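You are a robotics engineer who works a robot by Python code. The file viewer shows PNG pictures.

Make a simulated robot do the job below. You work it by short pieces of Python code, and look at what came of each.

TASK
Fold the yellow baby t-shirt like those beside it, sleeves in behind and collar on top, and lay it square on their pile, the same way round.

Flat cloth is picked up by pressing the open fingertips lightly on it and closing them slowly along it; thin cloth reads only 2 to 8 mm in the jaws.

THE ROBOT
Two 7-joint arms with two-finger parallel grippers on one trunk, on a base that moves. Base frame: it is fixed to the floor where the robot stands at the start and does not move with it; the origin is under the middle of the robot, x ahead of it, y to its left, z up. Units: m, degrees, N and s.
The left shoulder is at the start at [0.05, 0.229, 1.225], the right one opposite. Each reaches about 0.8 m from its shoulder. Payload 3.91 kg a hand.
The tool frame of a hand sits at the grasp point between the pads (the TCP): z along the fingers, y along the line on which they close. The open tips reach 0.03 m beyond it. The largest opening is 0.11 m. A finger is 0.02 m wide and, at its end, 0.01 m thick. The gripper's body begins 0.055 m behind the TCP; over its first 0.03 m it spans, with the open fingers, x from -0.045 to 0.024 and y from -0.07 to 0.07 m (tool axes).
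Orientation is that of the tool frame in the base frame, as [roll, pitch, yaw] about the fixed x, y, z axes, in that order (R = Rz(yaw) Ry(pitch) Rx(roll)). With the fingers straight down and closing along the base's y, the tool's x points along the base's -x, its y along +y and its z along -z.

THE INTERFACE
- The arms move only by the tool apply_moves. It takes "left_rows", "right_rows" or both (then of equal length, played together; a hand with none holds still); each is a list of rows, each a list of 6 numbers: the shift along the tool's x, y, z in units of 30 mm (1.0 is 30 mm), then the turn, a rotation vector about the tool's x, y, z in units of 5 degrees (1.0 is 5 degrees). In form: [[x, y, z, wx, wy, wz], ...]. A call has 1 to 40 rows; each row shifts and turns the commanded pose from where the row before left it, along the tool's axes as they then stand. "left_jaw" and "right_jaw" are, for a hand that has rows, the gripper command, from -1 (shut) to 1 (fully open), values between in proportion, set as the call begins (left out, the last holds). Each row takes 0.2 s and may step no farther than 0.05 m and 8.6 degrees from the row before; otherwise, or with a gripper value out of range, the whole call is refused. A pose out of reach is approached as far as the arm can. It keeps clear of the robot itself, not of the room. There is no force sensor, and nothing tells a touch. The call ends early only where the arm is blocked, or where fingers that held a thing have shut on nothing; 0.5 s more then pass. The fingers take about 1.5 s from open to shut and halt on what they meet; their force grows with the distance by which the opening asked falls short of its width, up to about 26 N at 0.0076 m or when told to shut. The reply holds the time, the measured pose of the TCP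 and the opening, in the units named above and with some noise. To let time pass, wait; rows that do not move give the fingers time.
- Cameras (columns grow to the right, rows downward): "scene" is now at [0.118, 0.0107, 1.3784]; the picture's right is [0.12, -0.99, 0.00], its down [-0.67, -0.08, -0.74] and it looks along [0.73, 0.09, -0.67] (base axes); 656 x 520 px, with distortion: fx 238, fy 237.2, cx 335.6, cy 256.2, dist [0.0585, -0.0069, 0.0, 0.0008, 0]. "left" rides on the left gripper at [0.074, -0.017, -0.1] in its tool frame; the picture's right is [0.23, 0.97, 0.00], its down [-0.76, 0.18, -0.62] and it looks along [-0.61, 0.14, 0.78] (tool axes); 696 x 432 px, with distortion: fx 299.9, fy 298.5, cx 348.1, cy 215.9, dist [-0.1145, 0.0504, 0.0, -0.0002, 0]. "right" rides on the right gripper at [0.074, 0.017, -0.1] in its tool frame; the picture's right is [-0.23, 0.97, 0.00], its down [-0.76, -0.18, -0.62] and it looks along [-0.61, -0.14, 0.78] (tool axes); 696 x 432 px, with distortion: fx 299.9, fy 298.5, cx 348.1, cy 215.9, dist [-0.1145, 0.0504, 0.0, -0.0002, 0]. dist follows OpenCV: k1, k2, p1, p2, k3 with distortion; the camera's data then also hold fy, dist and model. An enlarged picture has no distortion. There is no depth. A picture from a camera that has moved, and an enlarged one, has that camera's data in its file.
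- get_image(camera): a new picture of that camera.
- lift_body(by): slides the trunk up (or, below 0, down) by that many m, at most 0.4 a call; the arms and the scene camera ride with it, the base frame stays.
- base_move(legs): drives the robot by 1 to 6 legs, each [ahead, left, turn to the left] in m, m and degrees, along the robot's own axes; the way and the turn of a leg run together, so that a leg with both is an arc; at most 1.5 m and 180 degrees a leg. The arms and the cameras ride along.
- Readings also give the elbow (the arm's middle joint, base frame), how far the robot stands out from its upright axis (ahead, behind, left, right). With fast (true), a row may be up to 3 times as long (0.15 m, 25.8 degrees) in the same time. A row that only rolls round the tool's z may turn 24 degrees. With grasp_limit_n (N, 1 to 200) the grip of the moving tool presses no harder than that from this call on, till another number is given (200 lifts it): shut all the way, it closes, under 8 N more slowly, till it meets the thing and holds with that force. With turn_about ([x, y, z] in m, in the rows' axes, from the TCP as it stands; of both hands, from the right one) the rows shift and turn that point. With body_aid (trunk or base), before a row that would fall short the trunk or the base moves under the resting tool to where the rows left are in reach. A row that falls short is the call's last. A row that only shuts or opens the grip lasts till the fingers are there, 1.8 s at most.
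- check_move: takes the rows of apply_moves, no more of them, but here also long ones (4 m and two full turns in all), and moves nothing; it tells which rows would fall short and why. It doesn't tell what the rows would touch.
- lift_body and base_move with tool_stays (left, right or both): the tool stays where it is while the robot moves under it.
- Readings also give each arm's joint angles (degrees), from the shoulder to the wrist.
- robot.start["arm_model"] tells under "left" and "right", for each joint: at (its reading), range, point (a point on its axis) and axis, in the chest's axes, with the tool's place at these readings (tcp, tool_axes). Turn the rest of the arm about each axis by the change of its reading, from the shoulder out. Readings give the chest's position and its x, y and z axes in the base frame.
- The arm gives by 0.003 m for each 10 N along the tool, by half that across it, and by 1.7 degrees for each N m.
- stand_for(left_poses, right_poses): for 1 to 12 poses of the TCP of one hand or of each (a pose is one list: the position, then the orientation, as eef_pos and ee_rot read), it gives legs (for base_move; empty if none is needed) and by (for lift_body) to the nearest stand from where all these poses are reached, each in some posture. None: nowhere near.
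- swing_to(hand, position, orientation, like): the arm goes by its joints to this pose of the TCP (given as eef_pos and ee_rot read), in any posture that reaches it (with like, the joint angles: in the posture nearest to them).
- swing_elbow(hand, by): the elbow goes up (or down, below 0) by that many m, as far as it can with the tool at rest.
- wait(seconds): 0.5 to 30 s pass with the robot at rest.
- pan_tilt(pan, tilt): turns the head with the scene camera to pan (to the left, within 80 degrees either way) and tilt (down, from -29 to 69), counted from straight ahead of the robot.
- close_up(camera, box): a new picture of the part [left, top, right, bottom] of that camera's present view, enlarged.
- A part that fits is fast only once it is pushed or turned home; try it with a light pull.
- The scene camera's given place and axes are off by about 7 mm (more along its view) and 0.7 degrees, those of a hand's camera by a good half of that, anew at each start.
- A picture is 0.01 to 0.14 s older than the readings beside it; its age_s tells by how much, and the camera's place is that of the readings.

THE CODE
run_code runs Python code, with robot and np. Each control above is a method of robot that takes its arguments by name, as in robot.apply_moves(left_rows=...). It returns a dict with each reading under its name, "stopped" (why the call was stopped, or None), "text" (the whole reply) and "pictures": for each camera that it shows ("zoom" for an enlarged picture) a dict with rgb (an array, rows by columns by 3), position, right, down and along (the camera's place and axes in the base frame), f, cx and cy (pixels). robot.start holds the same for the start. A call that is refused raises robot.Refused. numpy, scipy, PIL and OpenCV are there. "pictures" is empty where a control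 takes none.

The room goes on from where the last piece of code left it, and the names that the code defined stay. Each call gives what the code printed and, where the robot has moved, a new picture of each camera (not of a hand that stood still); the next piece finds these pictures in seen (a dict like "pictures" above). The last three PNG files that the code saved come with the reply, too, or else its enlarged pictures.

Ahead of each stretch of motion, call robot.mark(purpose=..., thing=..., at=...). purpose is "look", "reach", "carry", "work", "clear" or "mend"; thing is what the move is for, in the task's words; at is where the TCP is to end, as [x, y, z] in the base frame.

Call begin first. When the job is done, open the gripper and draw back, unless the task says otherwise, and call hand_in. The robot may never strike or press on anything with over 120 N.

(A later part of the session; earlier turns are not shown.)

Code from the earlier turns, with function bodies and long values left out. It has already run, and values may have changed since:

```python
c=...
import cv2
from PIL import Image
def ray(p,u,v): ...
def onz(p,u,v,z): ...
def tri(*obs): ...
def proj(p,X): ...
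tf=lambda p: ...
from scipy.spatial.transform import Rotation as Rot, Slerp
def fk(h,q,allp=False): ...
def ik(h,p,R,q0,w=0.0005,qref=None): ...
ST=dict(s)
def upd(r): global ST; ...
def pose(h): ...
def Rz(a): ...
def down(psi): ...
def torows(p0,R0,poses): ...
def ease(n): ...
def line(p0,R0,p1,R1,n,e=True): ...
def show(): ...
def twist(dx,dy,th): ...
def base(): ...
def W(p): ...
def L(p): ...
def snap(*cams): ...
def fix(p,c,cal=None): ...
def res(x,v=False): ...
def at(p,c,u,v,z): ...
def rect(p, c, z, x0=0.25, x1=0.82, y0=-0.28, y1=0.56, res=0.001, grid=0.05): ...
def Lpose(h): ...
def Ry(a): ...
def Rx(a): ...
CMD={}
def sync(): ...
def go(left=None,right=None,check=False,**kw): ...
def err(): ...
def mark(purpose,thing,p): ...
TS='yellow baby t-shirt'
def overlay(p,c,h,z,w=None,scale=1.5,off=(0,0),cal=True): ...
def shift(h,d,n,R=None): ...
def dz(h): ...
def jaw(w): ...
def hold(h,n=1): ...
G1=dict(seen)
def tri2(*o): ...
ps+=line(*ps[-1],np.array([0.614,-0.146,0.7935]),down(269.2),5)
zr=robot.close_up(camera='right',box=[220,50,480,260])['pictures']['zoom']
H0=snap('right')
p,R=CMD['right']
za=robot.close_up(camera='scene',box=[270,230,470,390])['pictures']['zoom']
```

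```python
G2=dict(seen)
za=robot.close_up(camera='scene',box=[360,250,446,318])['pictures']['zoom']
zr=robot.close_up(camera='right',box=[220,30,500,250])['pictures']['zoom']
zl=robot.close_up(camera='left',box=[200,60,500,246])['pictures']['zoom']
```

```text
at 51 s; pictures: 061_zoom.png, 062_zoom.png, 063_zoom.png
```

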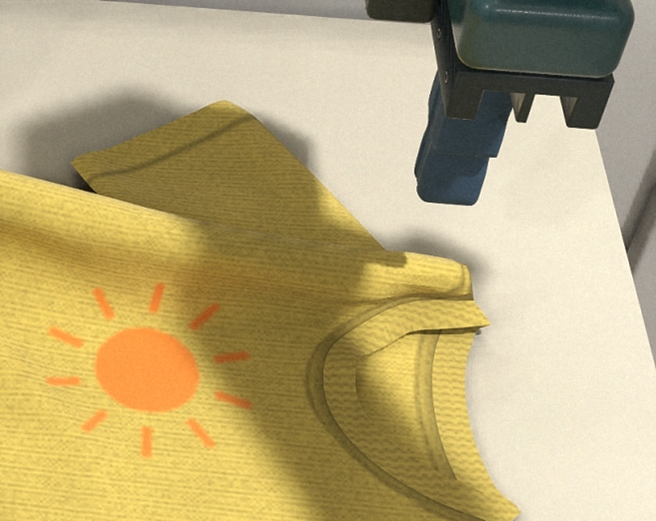

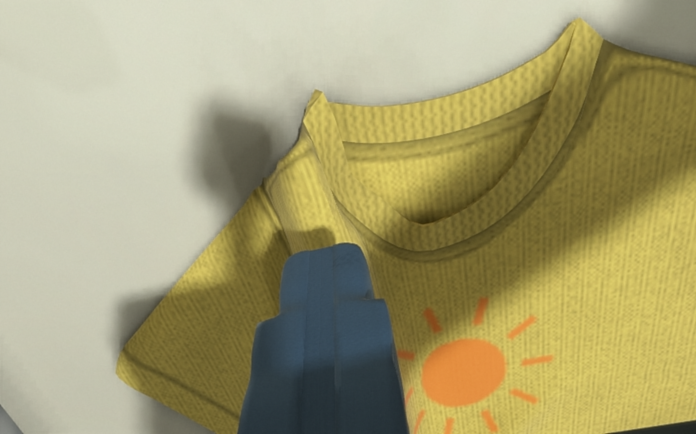

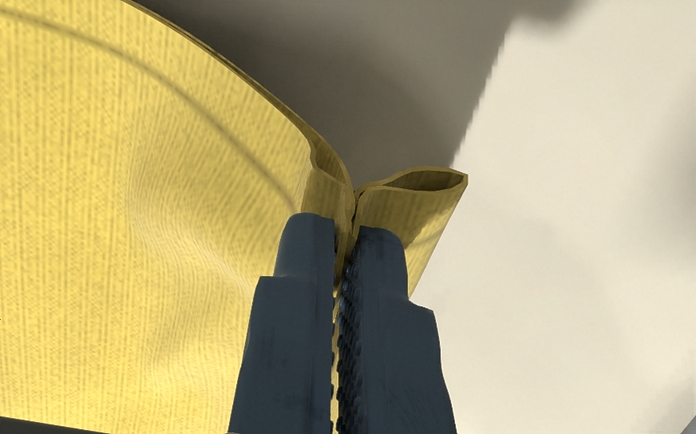

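```python
print('collar tip',tri2(('s',za,490,324),('r',zr,318,91)))
print('collar tip near',tri2(('s',za,520,513),('r',zr,578,19)))
print('sun',tri2(('s',za,147,369),('r',zr,463,372)))
print('sleeve tip',tri2(('s',za,230,100),('r',zr,116,368)))
for uv in[(305,140),(312,145),(290,157),(272,172),(262,180)]:print('ridge end?',uv,tri2(('s',za,467,266),('r',zr,*uv)))
for z in(0.775,0.785):print([at(za,'s',u,v,z) for u,v in[(466,266),(385,250),(300,238),(200,220)]])
print([at(za,'s',u,v,0.7625) for u,v in[(470,299),(300,305),(306,370)]])
Image.fromarray(overlay(G2['right'],'r','right',0.7625,w=0.04,off=(0.010,0.040),cal=False,scale=2)[:600,300:1100]).save('ov.png')
```

```text
collar tip (array([ 0.5993, -0.1841,  0.7659]), [0.0006, 0.0006])
collar tip near (array([ 0.518 , -0.1832,  0.7594]), [0.0013, 0.0013])
sun (array([ 0.5664, -0.0534,  0.7604]), [0.0004, 0.0004])
sleeve tip (array([ 0.7206, -0.0922,  0.759 ]), [0.0016, 0.0016])
ridge end? (305, 140) (array([ 0.6067, -0.1741,  0.7873]), [0.0023, 0.0023])
ridge end? (312, 145) (array([ 0.6047, -0.173 ,  0.7897]), [0.002, 0.002])
ridge end? (290, 157) (array([ 0.6107, -0.1725,  0.7857]), [0.0008, 0.0008])
ridge end? (272, 172) (array([ 0.6156, -0.1714,  0.7836]), [0.0039, 0.0039])
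ridge end? (262, 180) (array([ 0.6183, -0.1709,  0.7826]), [0.0057, 0.0057])
[array([ 0.6198, -0.1764,  0.775 ]), array([ 0.6249, -0.1458,  0.775 ]), array([ 0.6278, -0.1129,  0.775 ]), array([ 0.6333, -0.0736,  0.775 ])]
[array([ 0.6106, -0.1729,  0.785 ]), array([ 0.6156, -0.1429,  0.785 ]), array([ 0.6184, -0.1106,  0.785 ]), array([ 0.6239, -0.0721,  0.785 ])]
[array([ 0.6139, -0.1798,  0.7625]), array([ 0.6035, -0.1131,  0.7625]), array([ 0.5713, -0.113 ,  0.7625])]
at 51 s; pictures: ov.png
```

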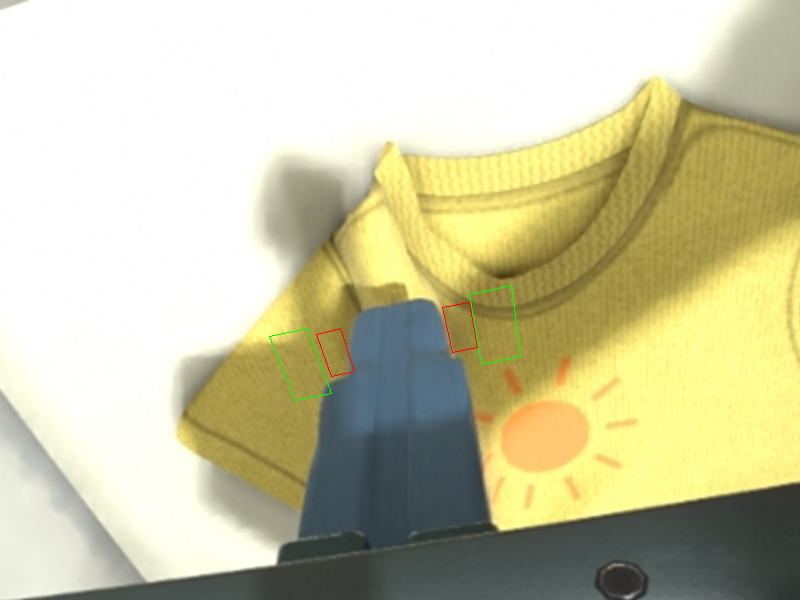

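```python
mark('mend',TS,[0.620,-0.113,0.793])
r=upd(robot.lift_body(by=-0.05,tool_stays='both'));print(r['stopped'],ST['chest position']);err();sync()
p,R=CMD['right']
ps=line(p,R,np.array([0.620,-0.113,0.826]),down(269.2),4,e=False);ps+=line(*ps[-1],np.array([0.620,-0.113,0.793]),down(269.2),5)
print(go(None,ps,check=True))
go(None,ps,right_jaw=jaw(0.038));err()
zr=robot.close_up(camera='right',box=[220,50,480,260])['pictures']['zoom']
za=robot.close_up(camera='scene',box=[360,240,446,308])['pictures']['zoom']
```

```text
None [0.795, 0.4709, 1.1156]
left [0.6048 0.1468 0.8686] d(mm) [ 0.1 -0.   1. ] rot [-0.  -0.1  0. ] w 0.004 [72.0, 15.2, -62.0, 53.3, 62.4, -97.2, -58.5]
right [ 0.6048 -0.1497  0.8689] d(mm) [-0.2 -0.4  1.5] rot [-0.  -0.1 -0. ] w 0.0 [71.5, 14.6, -60.6, 53.1, 60.7, -97.5, -57.7]
every row is in reach
left [0.6046 0.1466 0.8681] d(mm) [-0.2 -0.2 -0.5] rot [ 0.   0.1 -0. ] w 0.004 [72.0, 15.1, -62.0, 53.2, 62.4, -97.1, -58.5]
right [ 0.6201 -0.1128  0.7935] d(mm) [0.1 0.2 0.5] rot [-0.  -0.2  0. ] w 0.038 [69.5, 2.5, -62.4, 32.0, 57.0, -85.7, -63.8]
at 55 s; pictures: scene, right, 067_zoom.png, 068_zoom.png
```

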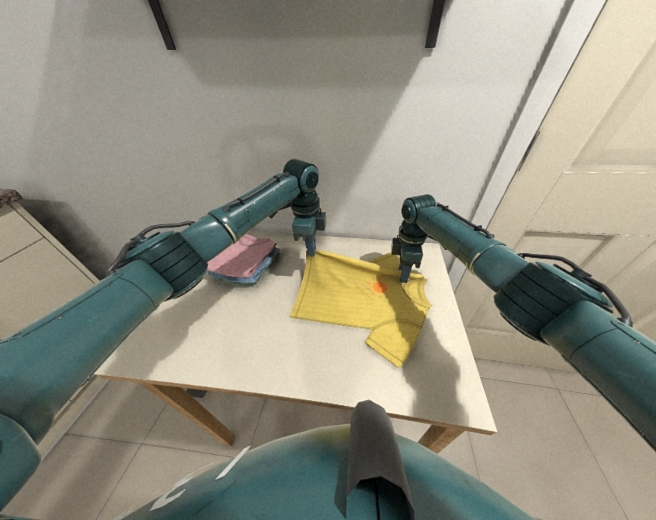

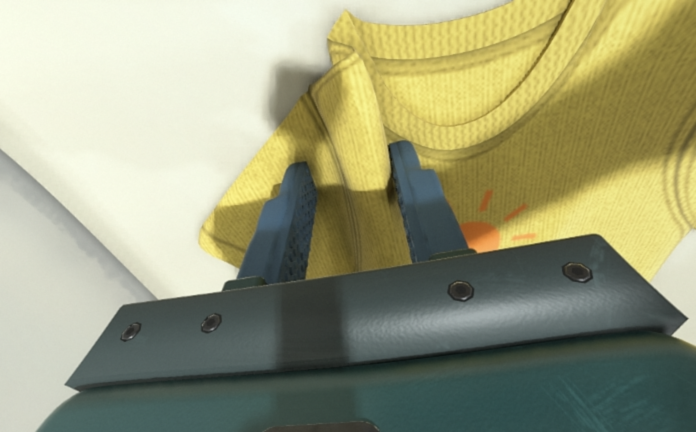

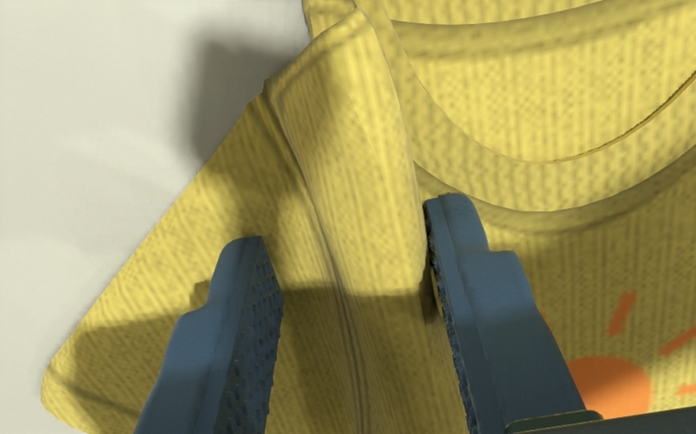

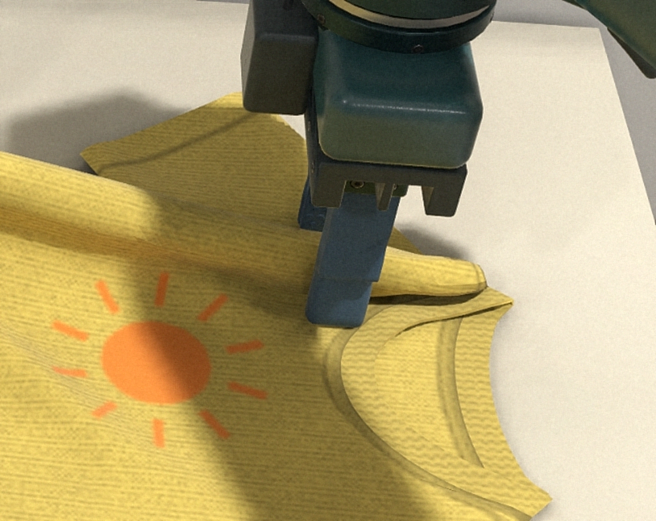

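```python
for w in(0.028,0.018):
    go(None,hold('right'),right_jaw=jaw(w))
go(None,hold('right',2),right_jaw=-1);err()
ims=[snap('right')['right']['rgb']]
for d in(0.008,0.014):
    r=go(None,shift('right',[-0.001,0,d],2));print(ST['time'],ST['right_gripper_width'],dz('right'))
    ims.append(snap('right')['right']['rgb'])
    if r['stopped']:break
Image.fromarray(np.hstack([cv2.resize(np.ascontiguousarray(i[0:290,240:480]),None,fx=2,fy=2,interpolation=cv2.INTER_CUBIC) for i in ims])).save('g0.png')
za=robot.close_up(camera='scene',box=[360,240,446,308])['pictures']['zoom'];Image.fromarray(za['rgb']).save('za.png')
```

```text
left [0.6047 0.1468 0.868 ] d(mm) [-0.2  0.  -0.6] rot [ 0.   0.1 -0. ] w 0.004 [72.0, 15.1, -62.0, 53.2, 62.4, -97.1, -58.5]
right [ 0.6203 -0.1123  0.7936] d(mm) [0.3 0.7 0.6] rot [ 0.1 -0.3  0.2] w 0.0042 [69.4, 2.7, -62.3, 32.4, 57.0, -85.7, -63.8]
58.8 0.0042 -1.8000000000000238
59.6 0.0042 -4.8000000000000265
at 60 s; pictures: scene, right, g0.png, za.png
```

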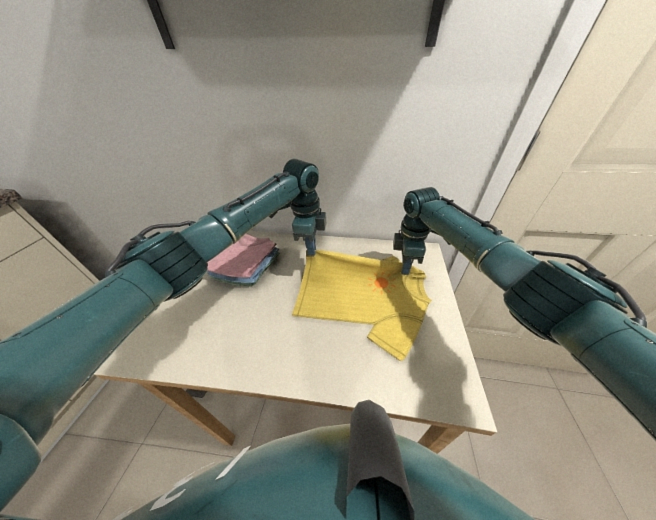

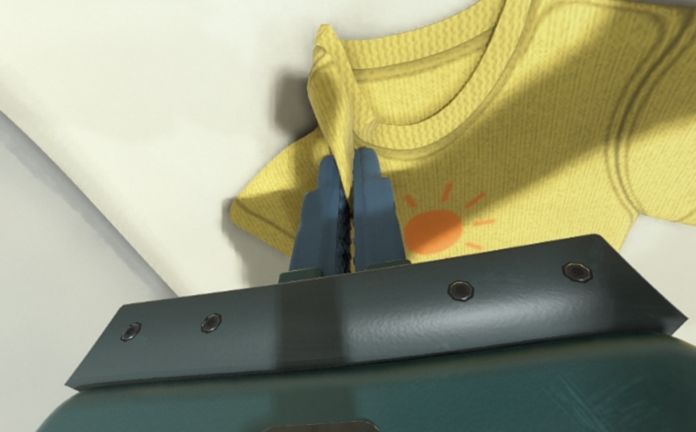

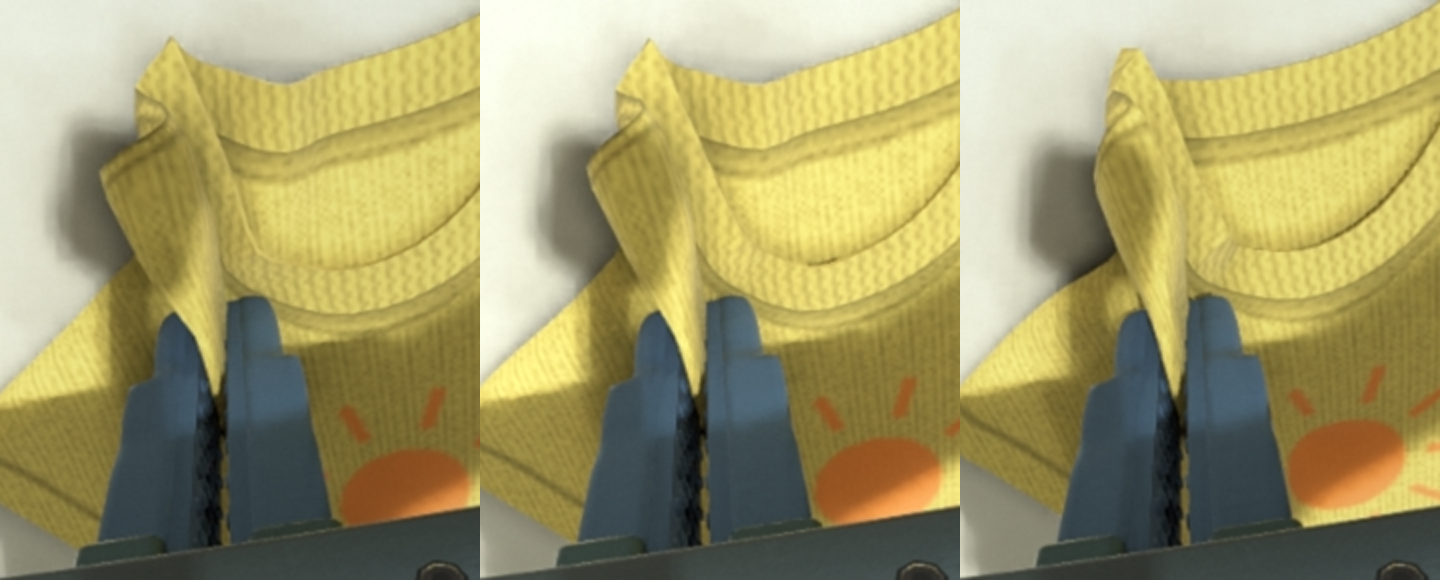

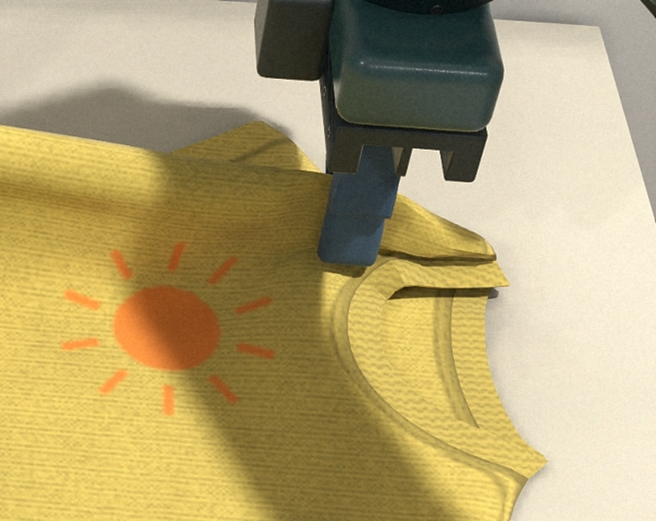

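```python
upd(robot.wait(seconds=0.5));err()
```

```text
left [0.6054 0.1462 0.8675] d(mm) [ 0.5 -0.6 -1.1] rot [ 0.   0.1 -0. ] w 0.004 [72.0, 15.1, -62.0, 53.2, 62.4, -97.2, -58.5]
right [ 0.6189 -0.1156  0.8101] d(mm) [ 0.9 -2.6 -4.9] rot [-0.2  0.   0. ] w 0.0042 [70.0, 4.6, -61.8, 36.8, 57.0, -88.8, -61.9]
at 60 s; pictures: scene
```

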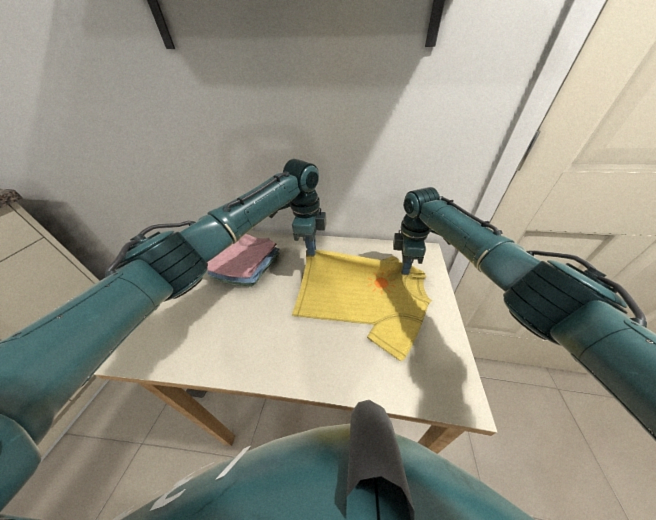

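```python
print(ST['chest position'],ST['chest axes'])
zr=robot.close_up(camera='right',box=[230,10,430,200])['pictures']['zoom']
za=robot.close_up(camera='scene',box=[385,245,440,295])['pictures']['zoom']
zl=robot.get_image(camera='left')['pictures']['left']
Image.fromarray(zr['rgb']).save('zr.png');Image.fromarray(za['rgb']).save('za.png');Image.fromarray(zl['rgb']).save('zl.png')
```

```text
[0.7944, 0.4699, 1.1159] [[0.1617, -0.9868, -0.001], [0.9868, 0.1617, 0.0007], [-0.0005, -0.0011, 1.0]]
at 60 s; pictures: zr.png, za.png, zl.png
```

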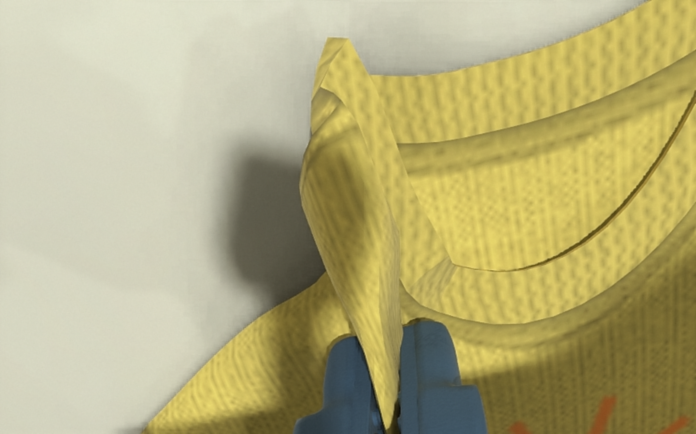

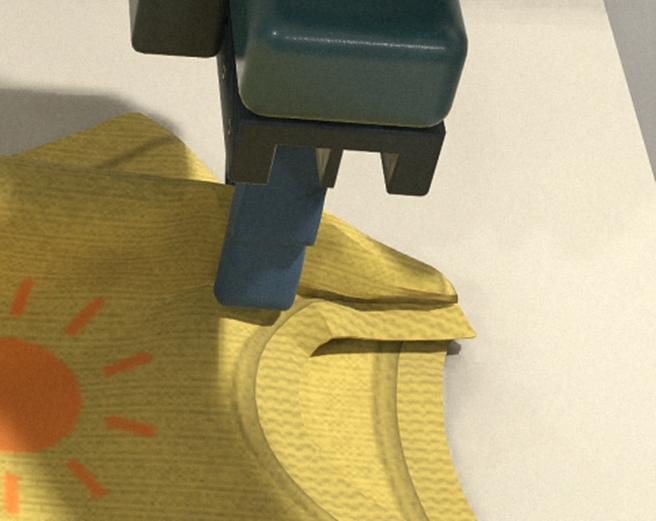

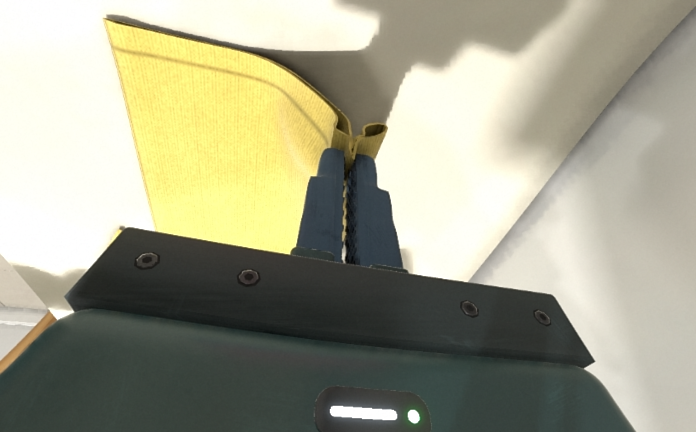

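```python
print(ST['robot x, y, heading'],ST['right_eef_pos'],ST['right_ee_rot'])
T,Rt=fk('right',ST['right_joint angles']);print('fk',T)
I0={'zr':zr,'za':za}
mark('mend',TS,[0.618,-0.119,0.806])
go(None,shift('right',[0,-0.006,-0.009],2));err();print(ST['robot x, y, heading'],ST['chest position'],ST['chest axes'])
zr=robot.close_up(camera='right',box=[230,10,430,200])['pictures']['zoom']
za=robot.close_up(camera='scene',box=[385,245,440,295])['pictures']['zoom']
```

```text
[0.7938, 0.471, -80.4] [0.783, -0.1585, 0.8101] [180.0, -0.2, -171.2]
fk [ 0.6188 -0.1136 -0.3046]
left [0.6049 0.1466 0.8676] d(mm) [ 0.1 -0.2 -1. ] rot [ 0.   0.1 -0. ] w 0.004 [72.0, 15.1, -62.0, 53.2, 62.4, -97.1, -58.5]
right [ 0.6184 -0.1181  0.8053] d(mm) [ 0.4  0.9 -0.7] rot [ 0.1 -0.1  0.1] w 0.0042 [69.4, 4.9, -61.6, 36.7, 57.1, -88.1, -62.5]
[0.7938, 0.471, -80.4] [0.7946, 0.4706, 1.1158] [[0.1619, -0.9868, -0.0002], [0.9868, 0.1619, 0.0001], [-0.0001, -0.0002, 1.0]]
at 61 s; pictures: scene, right, 086_zoom.png, 087_zoom.png
```

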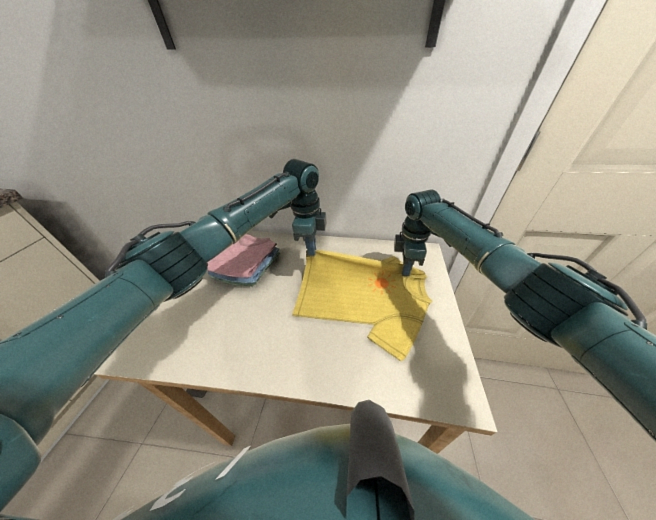

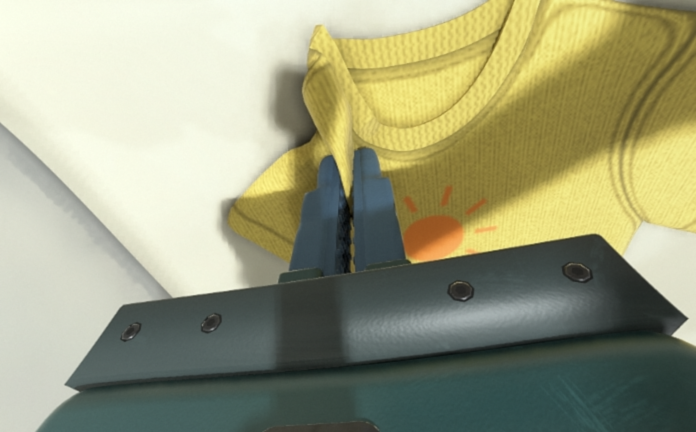

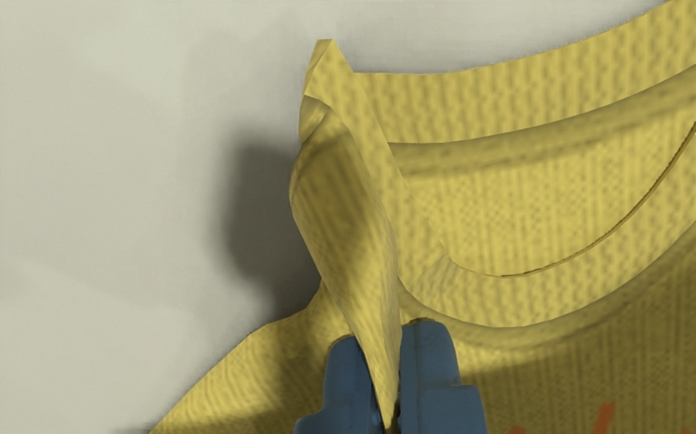

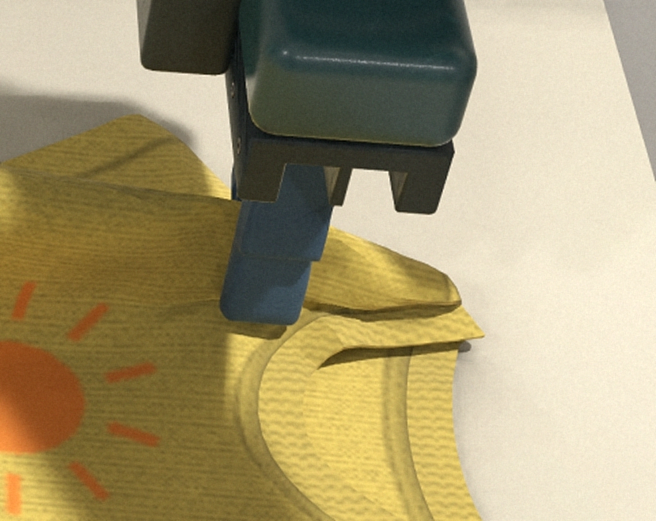

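```python
import glob,os
print(sorted(os.listdir('.'))[-60:])
def crop(fn,box,k):
    im=Image.open(fn).convert('RGB').crop(box);return np.array(im.resize((im.width*k,im.height*k),Image.BICUBIC))
a=crop('052_zoom.png',(300,220,500,400),3) if os.path.exists('052_zoom.png') else None
b1=crop('051_zoom.png',(220,120,420,300),3);b2=crop('062_zoom.png',(200,80,400,260),3)
c=crop('067_zoom.png',(200,0,400,180),3)
Image.fromarray(np.vstack([np.hstack([b1,b2]),np.hstack([c,a])])).save('cmp.png')
```

```text
['.link', '.mark', '.new', '.shown', 'g0.png', 'now.json', 'ov.png', 'pics', 'pile.png', 'printed.txt', 'shirt.png', 'za.png', 'zl.png', 'zr.png']
Traceback (most recent call last):
  File "code34", line 7, in <module>
    b1=crop('051_zoom.png',(220,120,420,300),3);b2=crop('062_zoom.png',(200,80,400,260),3)
  File "code34", line 5, in crop
    im=Image.open(fn).convert('RGB').crop(box);return np.array(im.resize((im.width*k,im.height*k),Image.BICUBIC))
       ~~~~~~~~~~^^^^
FileNotFoundError: [Errno 2] No such file or directory: '051_zoom.png'
at 61 s; pictures: none, as the robot has not moved
```

```python
def crop(fn,box,k):
    im=Image.open('pics/'+fn).convert('RGB').crop(box);return np.array(im.resize((im.width*k,im.height*k),Image.BICUBIC))
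b0=np.array(Image.fromarray(G1['right']['rgb']).crop((280,70,380,160)).resize((600,540),Image.BICUBIC))
b1=crop('051_zoom.png',(220,120,420,300),3);b2=crop('062_zoom.png',(200,80,400,260),3)
c=crop('067_zoom.png',(200,0,400,180),3)
Image.fromarray(np.vstack([np.hstack([b0,b1]),np.hstack([b2,c])])).save('cmp.png')
```

```text
at 61 s; pictures: cmp.png
```

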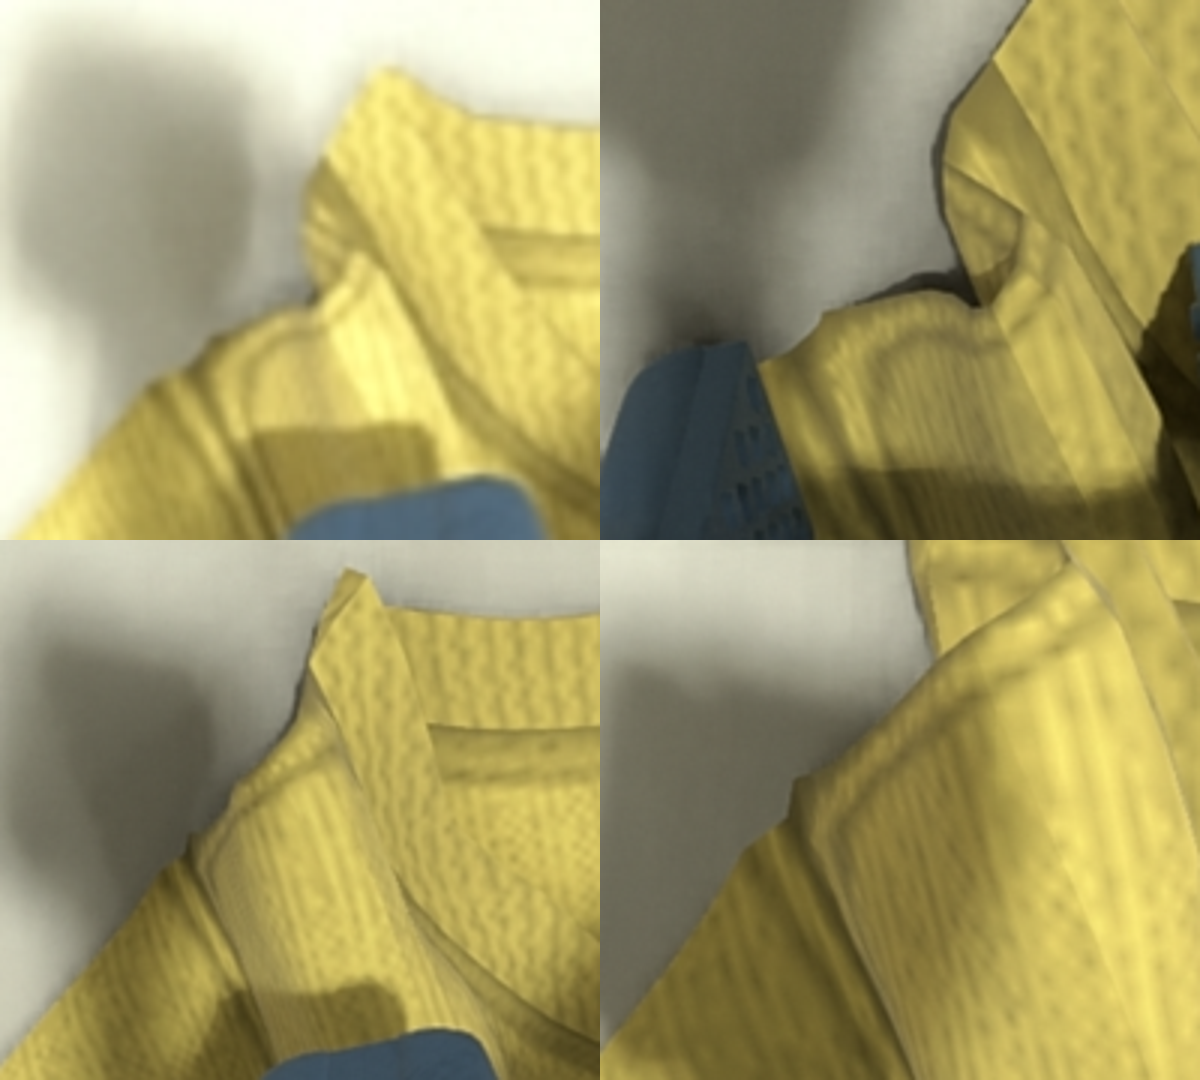

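```python
print('anchor G1',L(onz(fix(G1['right'],'r'),314,127.5,0.757)),'G2',L(onz(fix(G2['right'],'r'),*proj(G2['right'],onz(G2['right'],318,120,0.757))[0],0.757)))
mark('mend',TS,[0.618,-0.10,0.798])
def dv(h): return np.round((Lpose(h)[0]-CMD[h][0])*1000,1)
p,R=CMD['right']
go(None,line(p,R,np.array([0.618,-0.110,0.798]),R,2));print(CMD['right'][0],dv('right'),ST['right_gripper_width'])
for i in range(6):
    r=go(None,shift('right',[0,0.003,0],1));d=dv('right');print(CMD['right'][0],d,ST['right_gripper_width'])
    if r['stopped'] or d[1]<-3.5:break
zr=robot.close_up(camera='right',box=[230,10,430,200])['pictures']['zoom']
za=robot.close_up(camera='scene',box=[385,245,440,295])['pictures']['zoom']
```

```text
anchor G1 [ 0.6258 -0.1585  0.757 ] G2 [ 0.6265 -0.1554  0.757 ]
[ 0.618 -0.11   0.798] [ 0.1 -0.6 -1.4] 0.0042
[ 0.618 -0.107  0.798] [ 0.2 -1.7 -1.6] 0.0042
[ 0.618 -0.104  0.798] [ 0.8 -3.  -2.3] 0.0042
[ 0.618 -0.101  0.798] [ 0.6 -4.2 -2.4] 0.0042
at 64 s; pictures: scene, right, 093_zoom.png, 094_zoom.png
```

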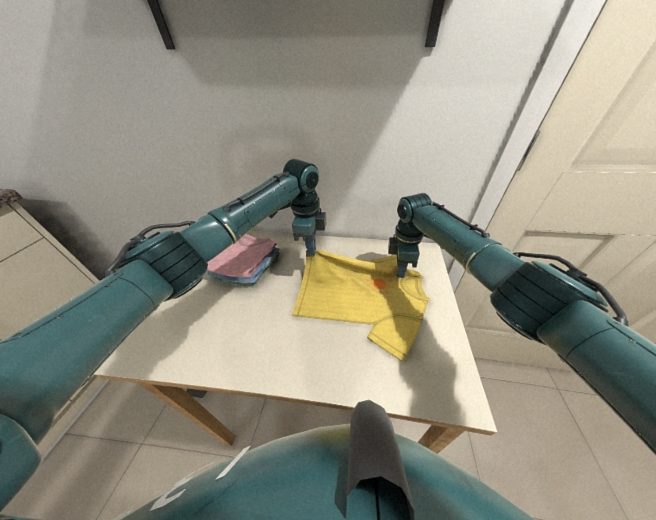

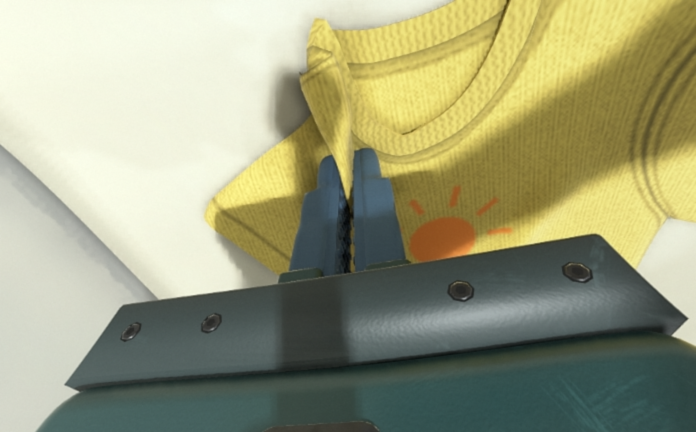

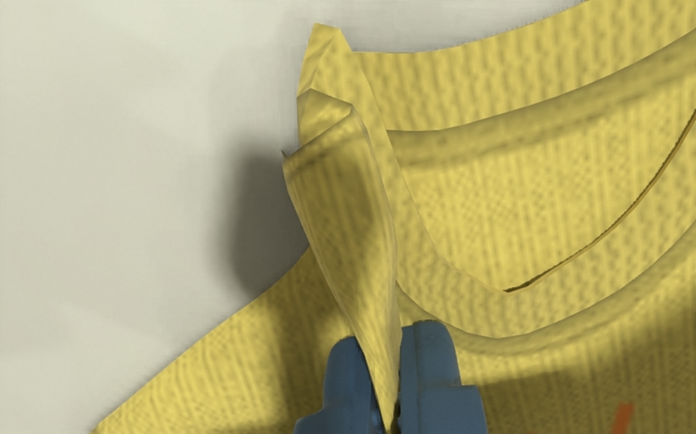

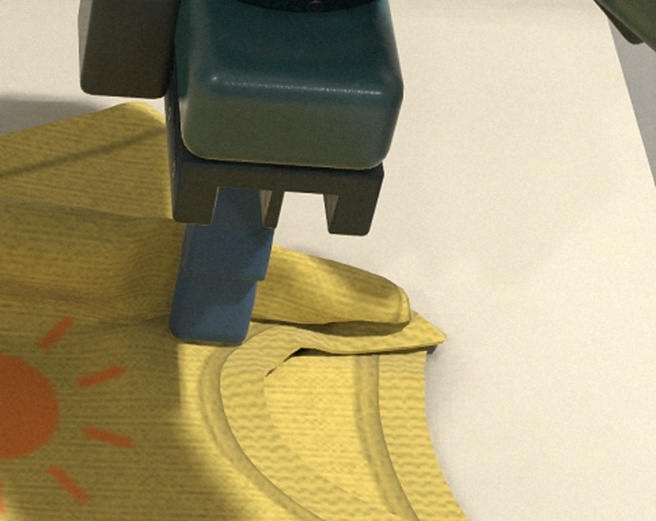

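```python
err()
upd(robot.wait(seconds=2));err();print(ST['chest position'],ST['chest axes'])
```

```text
left [0.6051 0.1462 0.8676] d(mm) [ 0.2 -0.5 -1. ] rot [ 0.1  0.1 -0. ] w 0.004 [72.0, 15.1, -62.0, 53.2, 62.4, -97.2, -58.5]
right [ 0.6186 -0.1052  0.7956] d(mm) [ 0.6 -4.2 -2.4] rot [-0.6 -0.1 -0.1] w 0.0042 [69.6, 1.6, -62.1, 32.4, 56.0, -86.5, -62.7]
left [0.6051 0.1462 0.8677] d(mm) [ 0.2 -0.5 -0.9] rot [ 0.1  0.1 -0. ] w 0.004 [72.0, 15.1, -62.0, 53.2, 62.4, -97.2, -58.5]
right [ 0.6187 -0.1053  0.7957] d(mm) [ 0.7 -4.3 -2.3] rot [-0.6 -0.1 -0.1] w 0.0042 [69.6, 1.6, -62.1, 32.4, 56.0, -86.5, -62.7]
[0.7941, 0.4703, 1.1157] [[0.1617, -0.9868, -0.0005], [0.9868, 0.1617, 0.0007], [-0.0007, -0.0006, 1.0]]
at 66 s; pictures: scene
```

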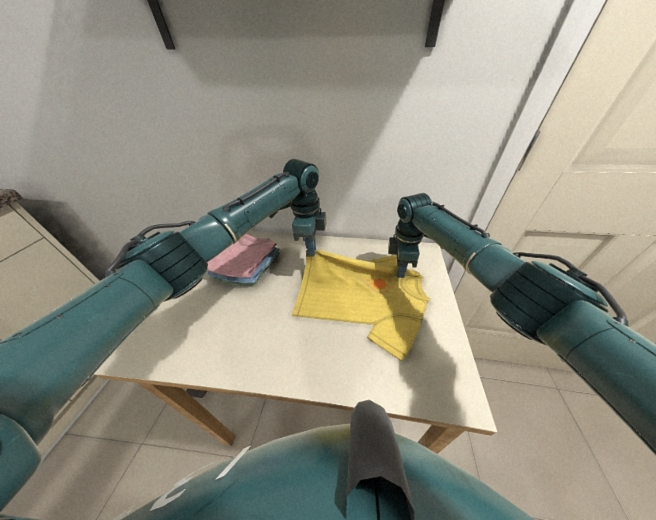

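```python
AN=np.array([0.626,-0.157,0.757])
def both(pr,n):
    d=np.array(pr)-CMD['right'][0]
    return go(shift('left',[d[0]*0.5,d[1],0],n),shift('right',d,n))
def rd():
    p,R=Lpose('right');print(CMD['right'][0],dv('right'),np.round(np.degrees(Rot.from_matrix(R@CMD['right'][1].T).as_rotvec()),1),ST['right_gripper_width'],'L',dv('left'),'len',round(np.linalg.norm(p-[0,0,.03]-AN),4))
mark('mend',TS,[0.58,-0.14,0.80])
both([0.596,-0.138,0.802],4);rd()
for i in range(10):
    r=go(None,shift('right',[-0.003,0,0.0005],1));rd();d=dv('right')
    if r['stopped'] or np.linalg.norm(d+[0,0,1])>4:break
zr=robot.close_up(camera='right',box=[200,10,430,200])['pictures']['zoom']
za=robot.close_up(camera='scene',box=[385,245,450,305])['pictures']['zoom']
```

```text
[ 0.596 -0.138  0.802] [ 3.7  5.  -1.4] [ 0.2 -0.4  0.5] 0.0042 L [ 2.   4.  -1.3] len 0.0381
[ 0.593  -0.138   0.8025] [ 4.8  4.5 -2.3] [ 0.3 -0.6  0.5] 0.0042 L [ 2.1  4.  -1.5] len 0.039
at 68 s; pictures: scene, right, left, 100_zoom.png, 101_zoom.png
```

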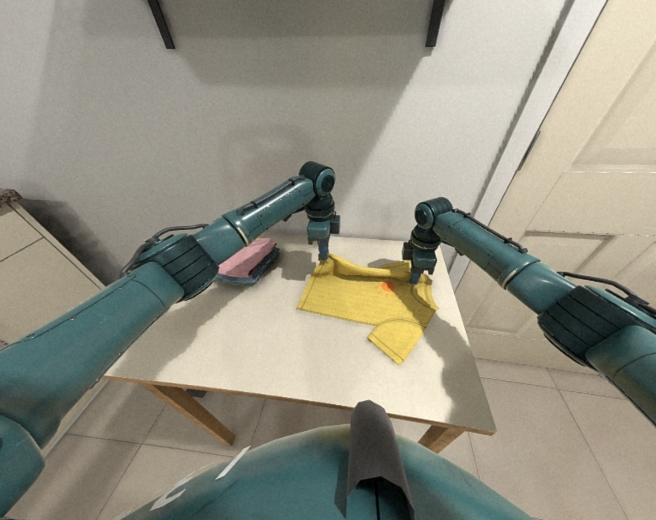

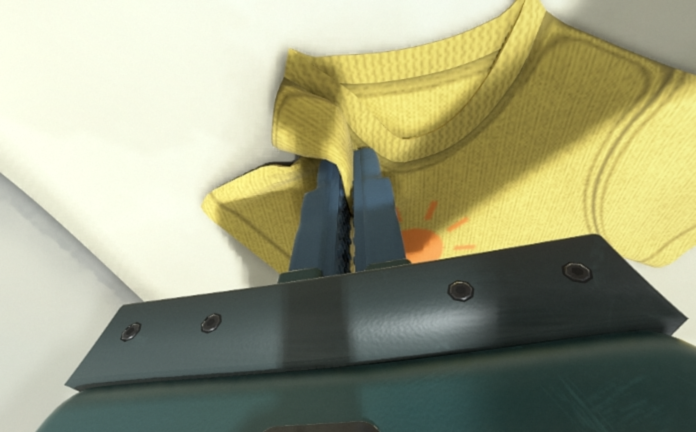

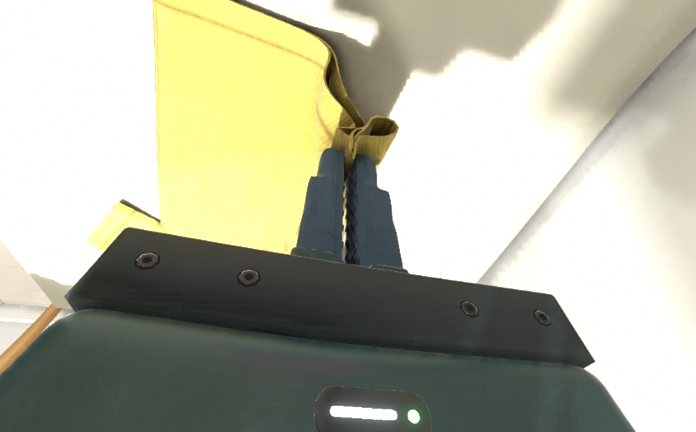

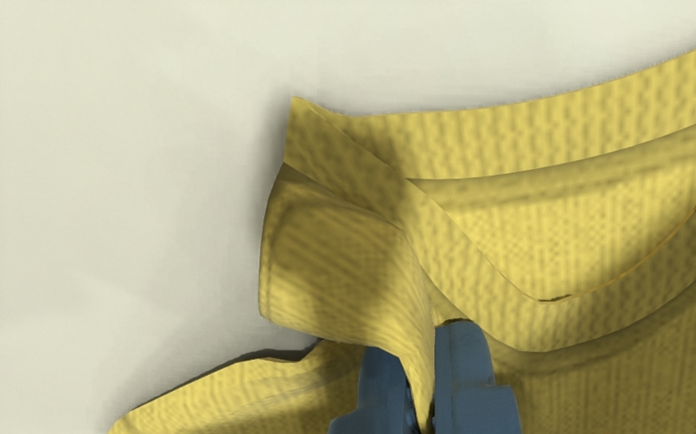

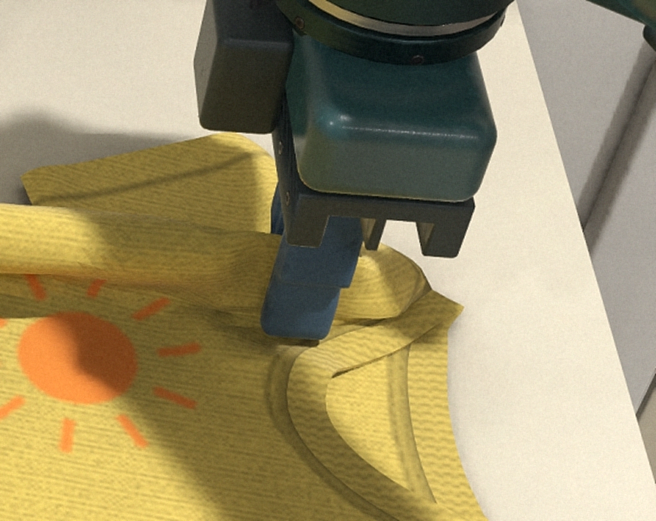

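```python
show();print(ST['chest axes']);err()
print(r['text'])
print([L(onz(fix(zr,'r'),u,v,0.757)) for u,v in[(320,340),(300,358)]])
```

```text
stopped None
time 67.9
left_eef_pos [1.0011, -0.0965, 0.8671]
left_ee_rot [-179.7, 0.0, 8.7]
left_gripper_width 0.004
left_joint angles [71.3, 12.1, -62.3, 55.4, 61.6, -98.0, -53.8]
left_elbow [1.1239, 0.1759, 1.0261]
right_eef_pos [0.7574, -0.1387, 0.8002]
right_ee_rot [-179.4, 0.3, -170.9]
right_gripper_width 0.0042
right_joint angles [64.6, 13.2, -60.7, 52.6, 56.6, -91.0, -57.4]
right_elbow [0.5688, 0.0989, 0.9931]
robot x, y, heading [0.7915, 0.4729, -80.6]
chest position [0.795, 0.4701, 1.1156]
stands out [0.65, 0.3, 0.35, 0.36]
[[0.1618, -0.9868, -0.001], [0.9868, 0.1618, 0.0002], [0.0, -0.001, 1.0]]
left [0.596  0.1138 0.8671] d(mm) [ 2.1  4.  -1.5] rot [0.1 0.1 0.2] w 0.004 [71.3, 12.1, -62.3, 55.4, 61.6, -98.0, -53.8]
right [ 0.5978 -0.1335  0.8002] d(mm) [ 4.8  4.5 -2.3] rot [ 0.3 -0.6  0.5] w 0.0042 [64.6, 13.2, -60.7, 52.6, 56.6, -91.0, -57.4]
time: 67.9
left_eef_pos: [1.0011, -0.0965, 0.8671]
left_ee_rot: [-179.7, 0.0, 8.7]
left_gripper_width: 0.004
left_joint angles: [71.3, 12.1, -62.3, 55.4, 61.6, -98.0, -53.8]
left_elbow: [1.1239, 0.1759, 1.0261]
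right_eef_pos: [0.7574, -0.1387, 0.8002]
right_ee_rot: [-179.4, 0.3, -170.9]
right_gripper_width: 0.0042
right_joint angles: [64.6, 13.2, -60.7, 52.6, 56.6, -91.0, -57.4]
right_elbow: [0.5688, 0.0989, 0.9931]
right joints allow a turn about the tool's z of: [260.0, -120.0]
trunk travel left (down, up): [-0.336, 0.167]
robot x, y, heading: [0.7915, 0.4729, -80.6]
stands out: [0.65, 0.3, 0.35, 0.36]
chest position: [0.795, 0.4701, 1.1156]
chest axes: [[0.1618, -0.9868, -0.001], [0.9868, 0.1618, 0.0002], [0.0, -0.001, 1.0]]
head pan, tilt: [6.9, 42.4]
[array([ 0.621 , -0.1456,  0.757 ]), array([ 0.6272, -0.1423,  0.757 ])]
at 68 s; pictures: none, as the robot has not moved
```

```python
FR_=[np.array([0.7938,0.471,0.]),-80.4]
def base(): return FR_[0],FR_[1]
rd()
for i in range(8):
    r=go(None,shift('right',[-0.003,0,0.001],1));rd();d=dv('right')
    if r['stopped'] or np.linalg.norm(d+[0,0,1])>6.5:break
zr=robot.close_up(camera='right',box=[200,10,430,200])['pictures']['zoom']
za=robot.close_up(camera='scene',box=[385,245,450,305])['pictures']['zoom']
```

```text
[ 0.593  -0.138   0.8025] [ 2.1  0.4 -2.3] [ 0.3 -0.6  0.3] 0.0042 L [ 0.3 -0.  -1.5] len 0.0388
[ 0.59   -0.138   0.8035] [ 3.2  0.6 -3.1] [ 0.3 -0.8  0.3] 0.0042 L [ 0.6  0.1 -1.7] len 0.0405
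[ 0.587  -0.138   0.8045] [ 3.9  0.3 -3.1] [ 0.3 -1.   0.5] 0.0044 L [ 0.5  0.2 -1.6] len 0.0426
[ 0.584  -0.138   0.8055] [ 3.7 -0.1 -3.7] [ 0.3 -0.7  0.3] 0.0044 L [ 0.5  0.2 -1.7] len 0.0452
[ 0.581  -0.138   0.8065] [ 4.3 -0.1 -3.5] [ 0.3 -0.7  0.3] 0.0044 L [ 0.5  0.1 -1.5] len 0.0477
[ 0.578  -0.138   0.8075] [ 4.1  0.4 -4.2] [ 0.3 -0.7  0.3] 0.0044 L [ 0.5  0.1 -1.7] len 0.0507
[ 0.575  -0.138   0.8085] [ 3.9  0.2 -4.2] [ 0.3 -0.7  0.3] 0.0044 L [ 0.6  0.2 -1.8] len 0.0537
[ 0.572  -0.138   0.8095] [ 3.9  0.6 -3.9] [ 0.4 -0.7  0.3] 0.0044 L [ 0.6  0.1 -1.7] len 0.057
[ 0.569  -0.138   0.8105] [ 3.8  0.6 -4.6] [ 0.4 -0.6  0.2] 0.0044 L [ 0.6  0.2 -1.8] len 0.0597
at 73 s; pictures: scene, right, 111_zoom.png, 112_zoom.png
```

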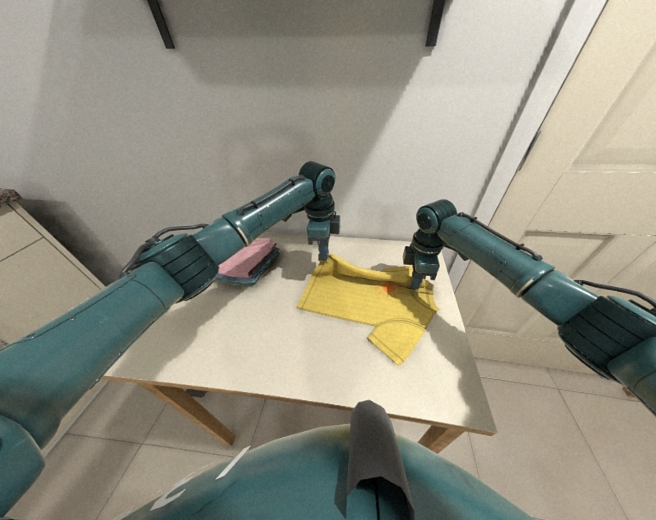

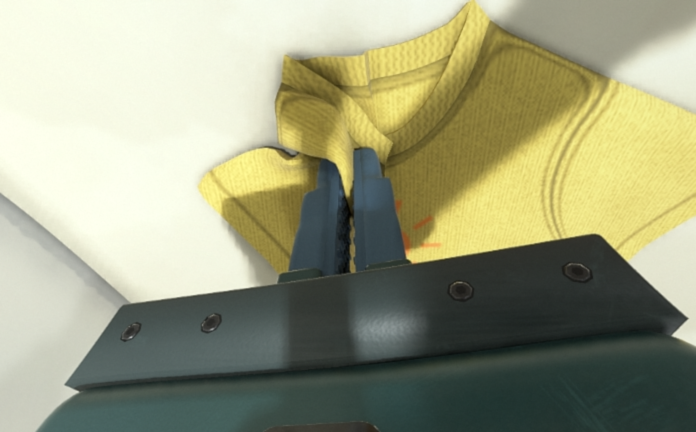

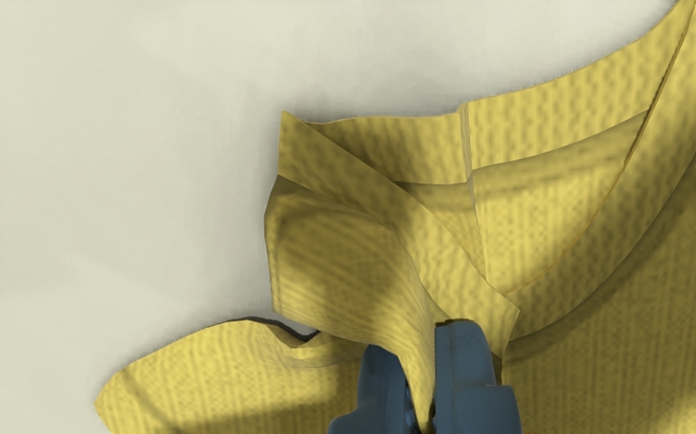

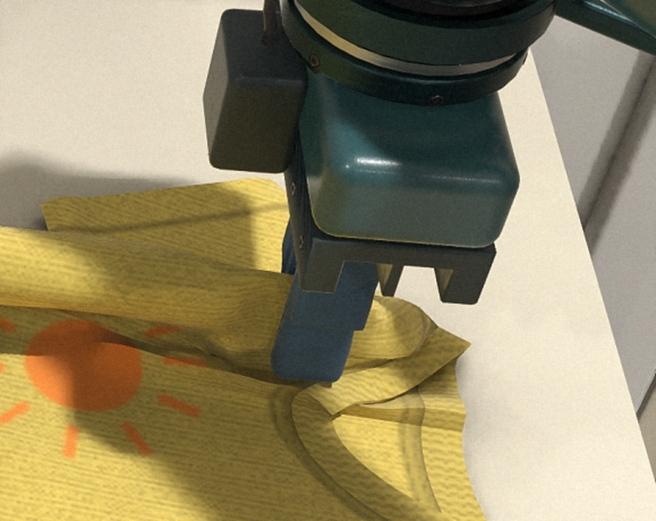

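```python
mark('mend',TS,[0.565,-0.29,0.803])
def two(pl_,pr_,n,e=False):
    return go(line(*CMD['left'],np.array(pl_),CMD['left'][1],n,e),line(*CMD['right'],np.array(pr_),CMD['right'][1],n,e))
for k,(x,y) in enumerate([(0.575,-0.175),(0.578,-0.21),(0.578,-0.245)]):
    r=two([0.58-0.008*k,y+0.25,0.868],[x,y,0.803],5);rd()
    if r['stopped'] or np.linalg.norm(dv('right'))>9:break
zr=robot.close_up(camera='right',box=[200,10,500,260])['pictures']['zoom']
za=robot.close_up(camera='scene',box=[380,230,500,330])['pictures']['zoom']
```

```text
[ 0.575 -0.175  0.803] [ 1.5  7.8 -2.1] [ 1.3 -0.4  0.8] 0.0042 L [-0.1  0.3 -1.1] len 0.0524
[ 0.578 -0.21   0.803] [-0.8  9.7 -1.8] [ 1.5 -0.   0.8] 0.0042 L [-0.2  0.5  0.1] len 0.0668
at 77 s; pictures: scene, right, left, 116_zoom.png, 117_zoom.png
```

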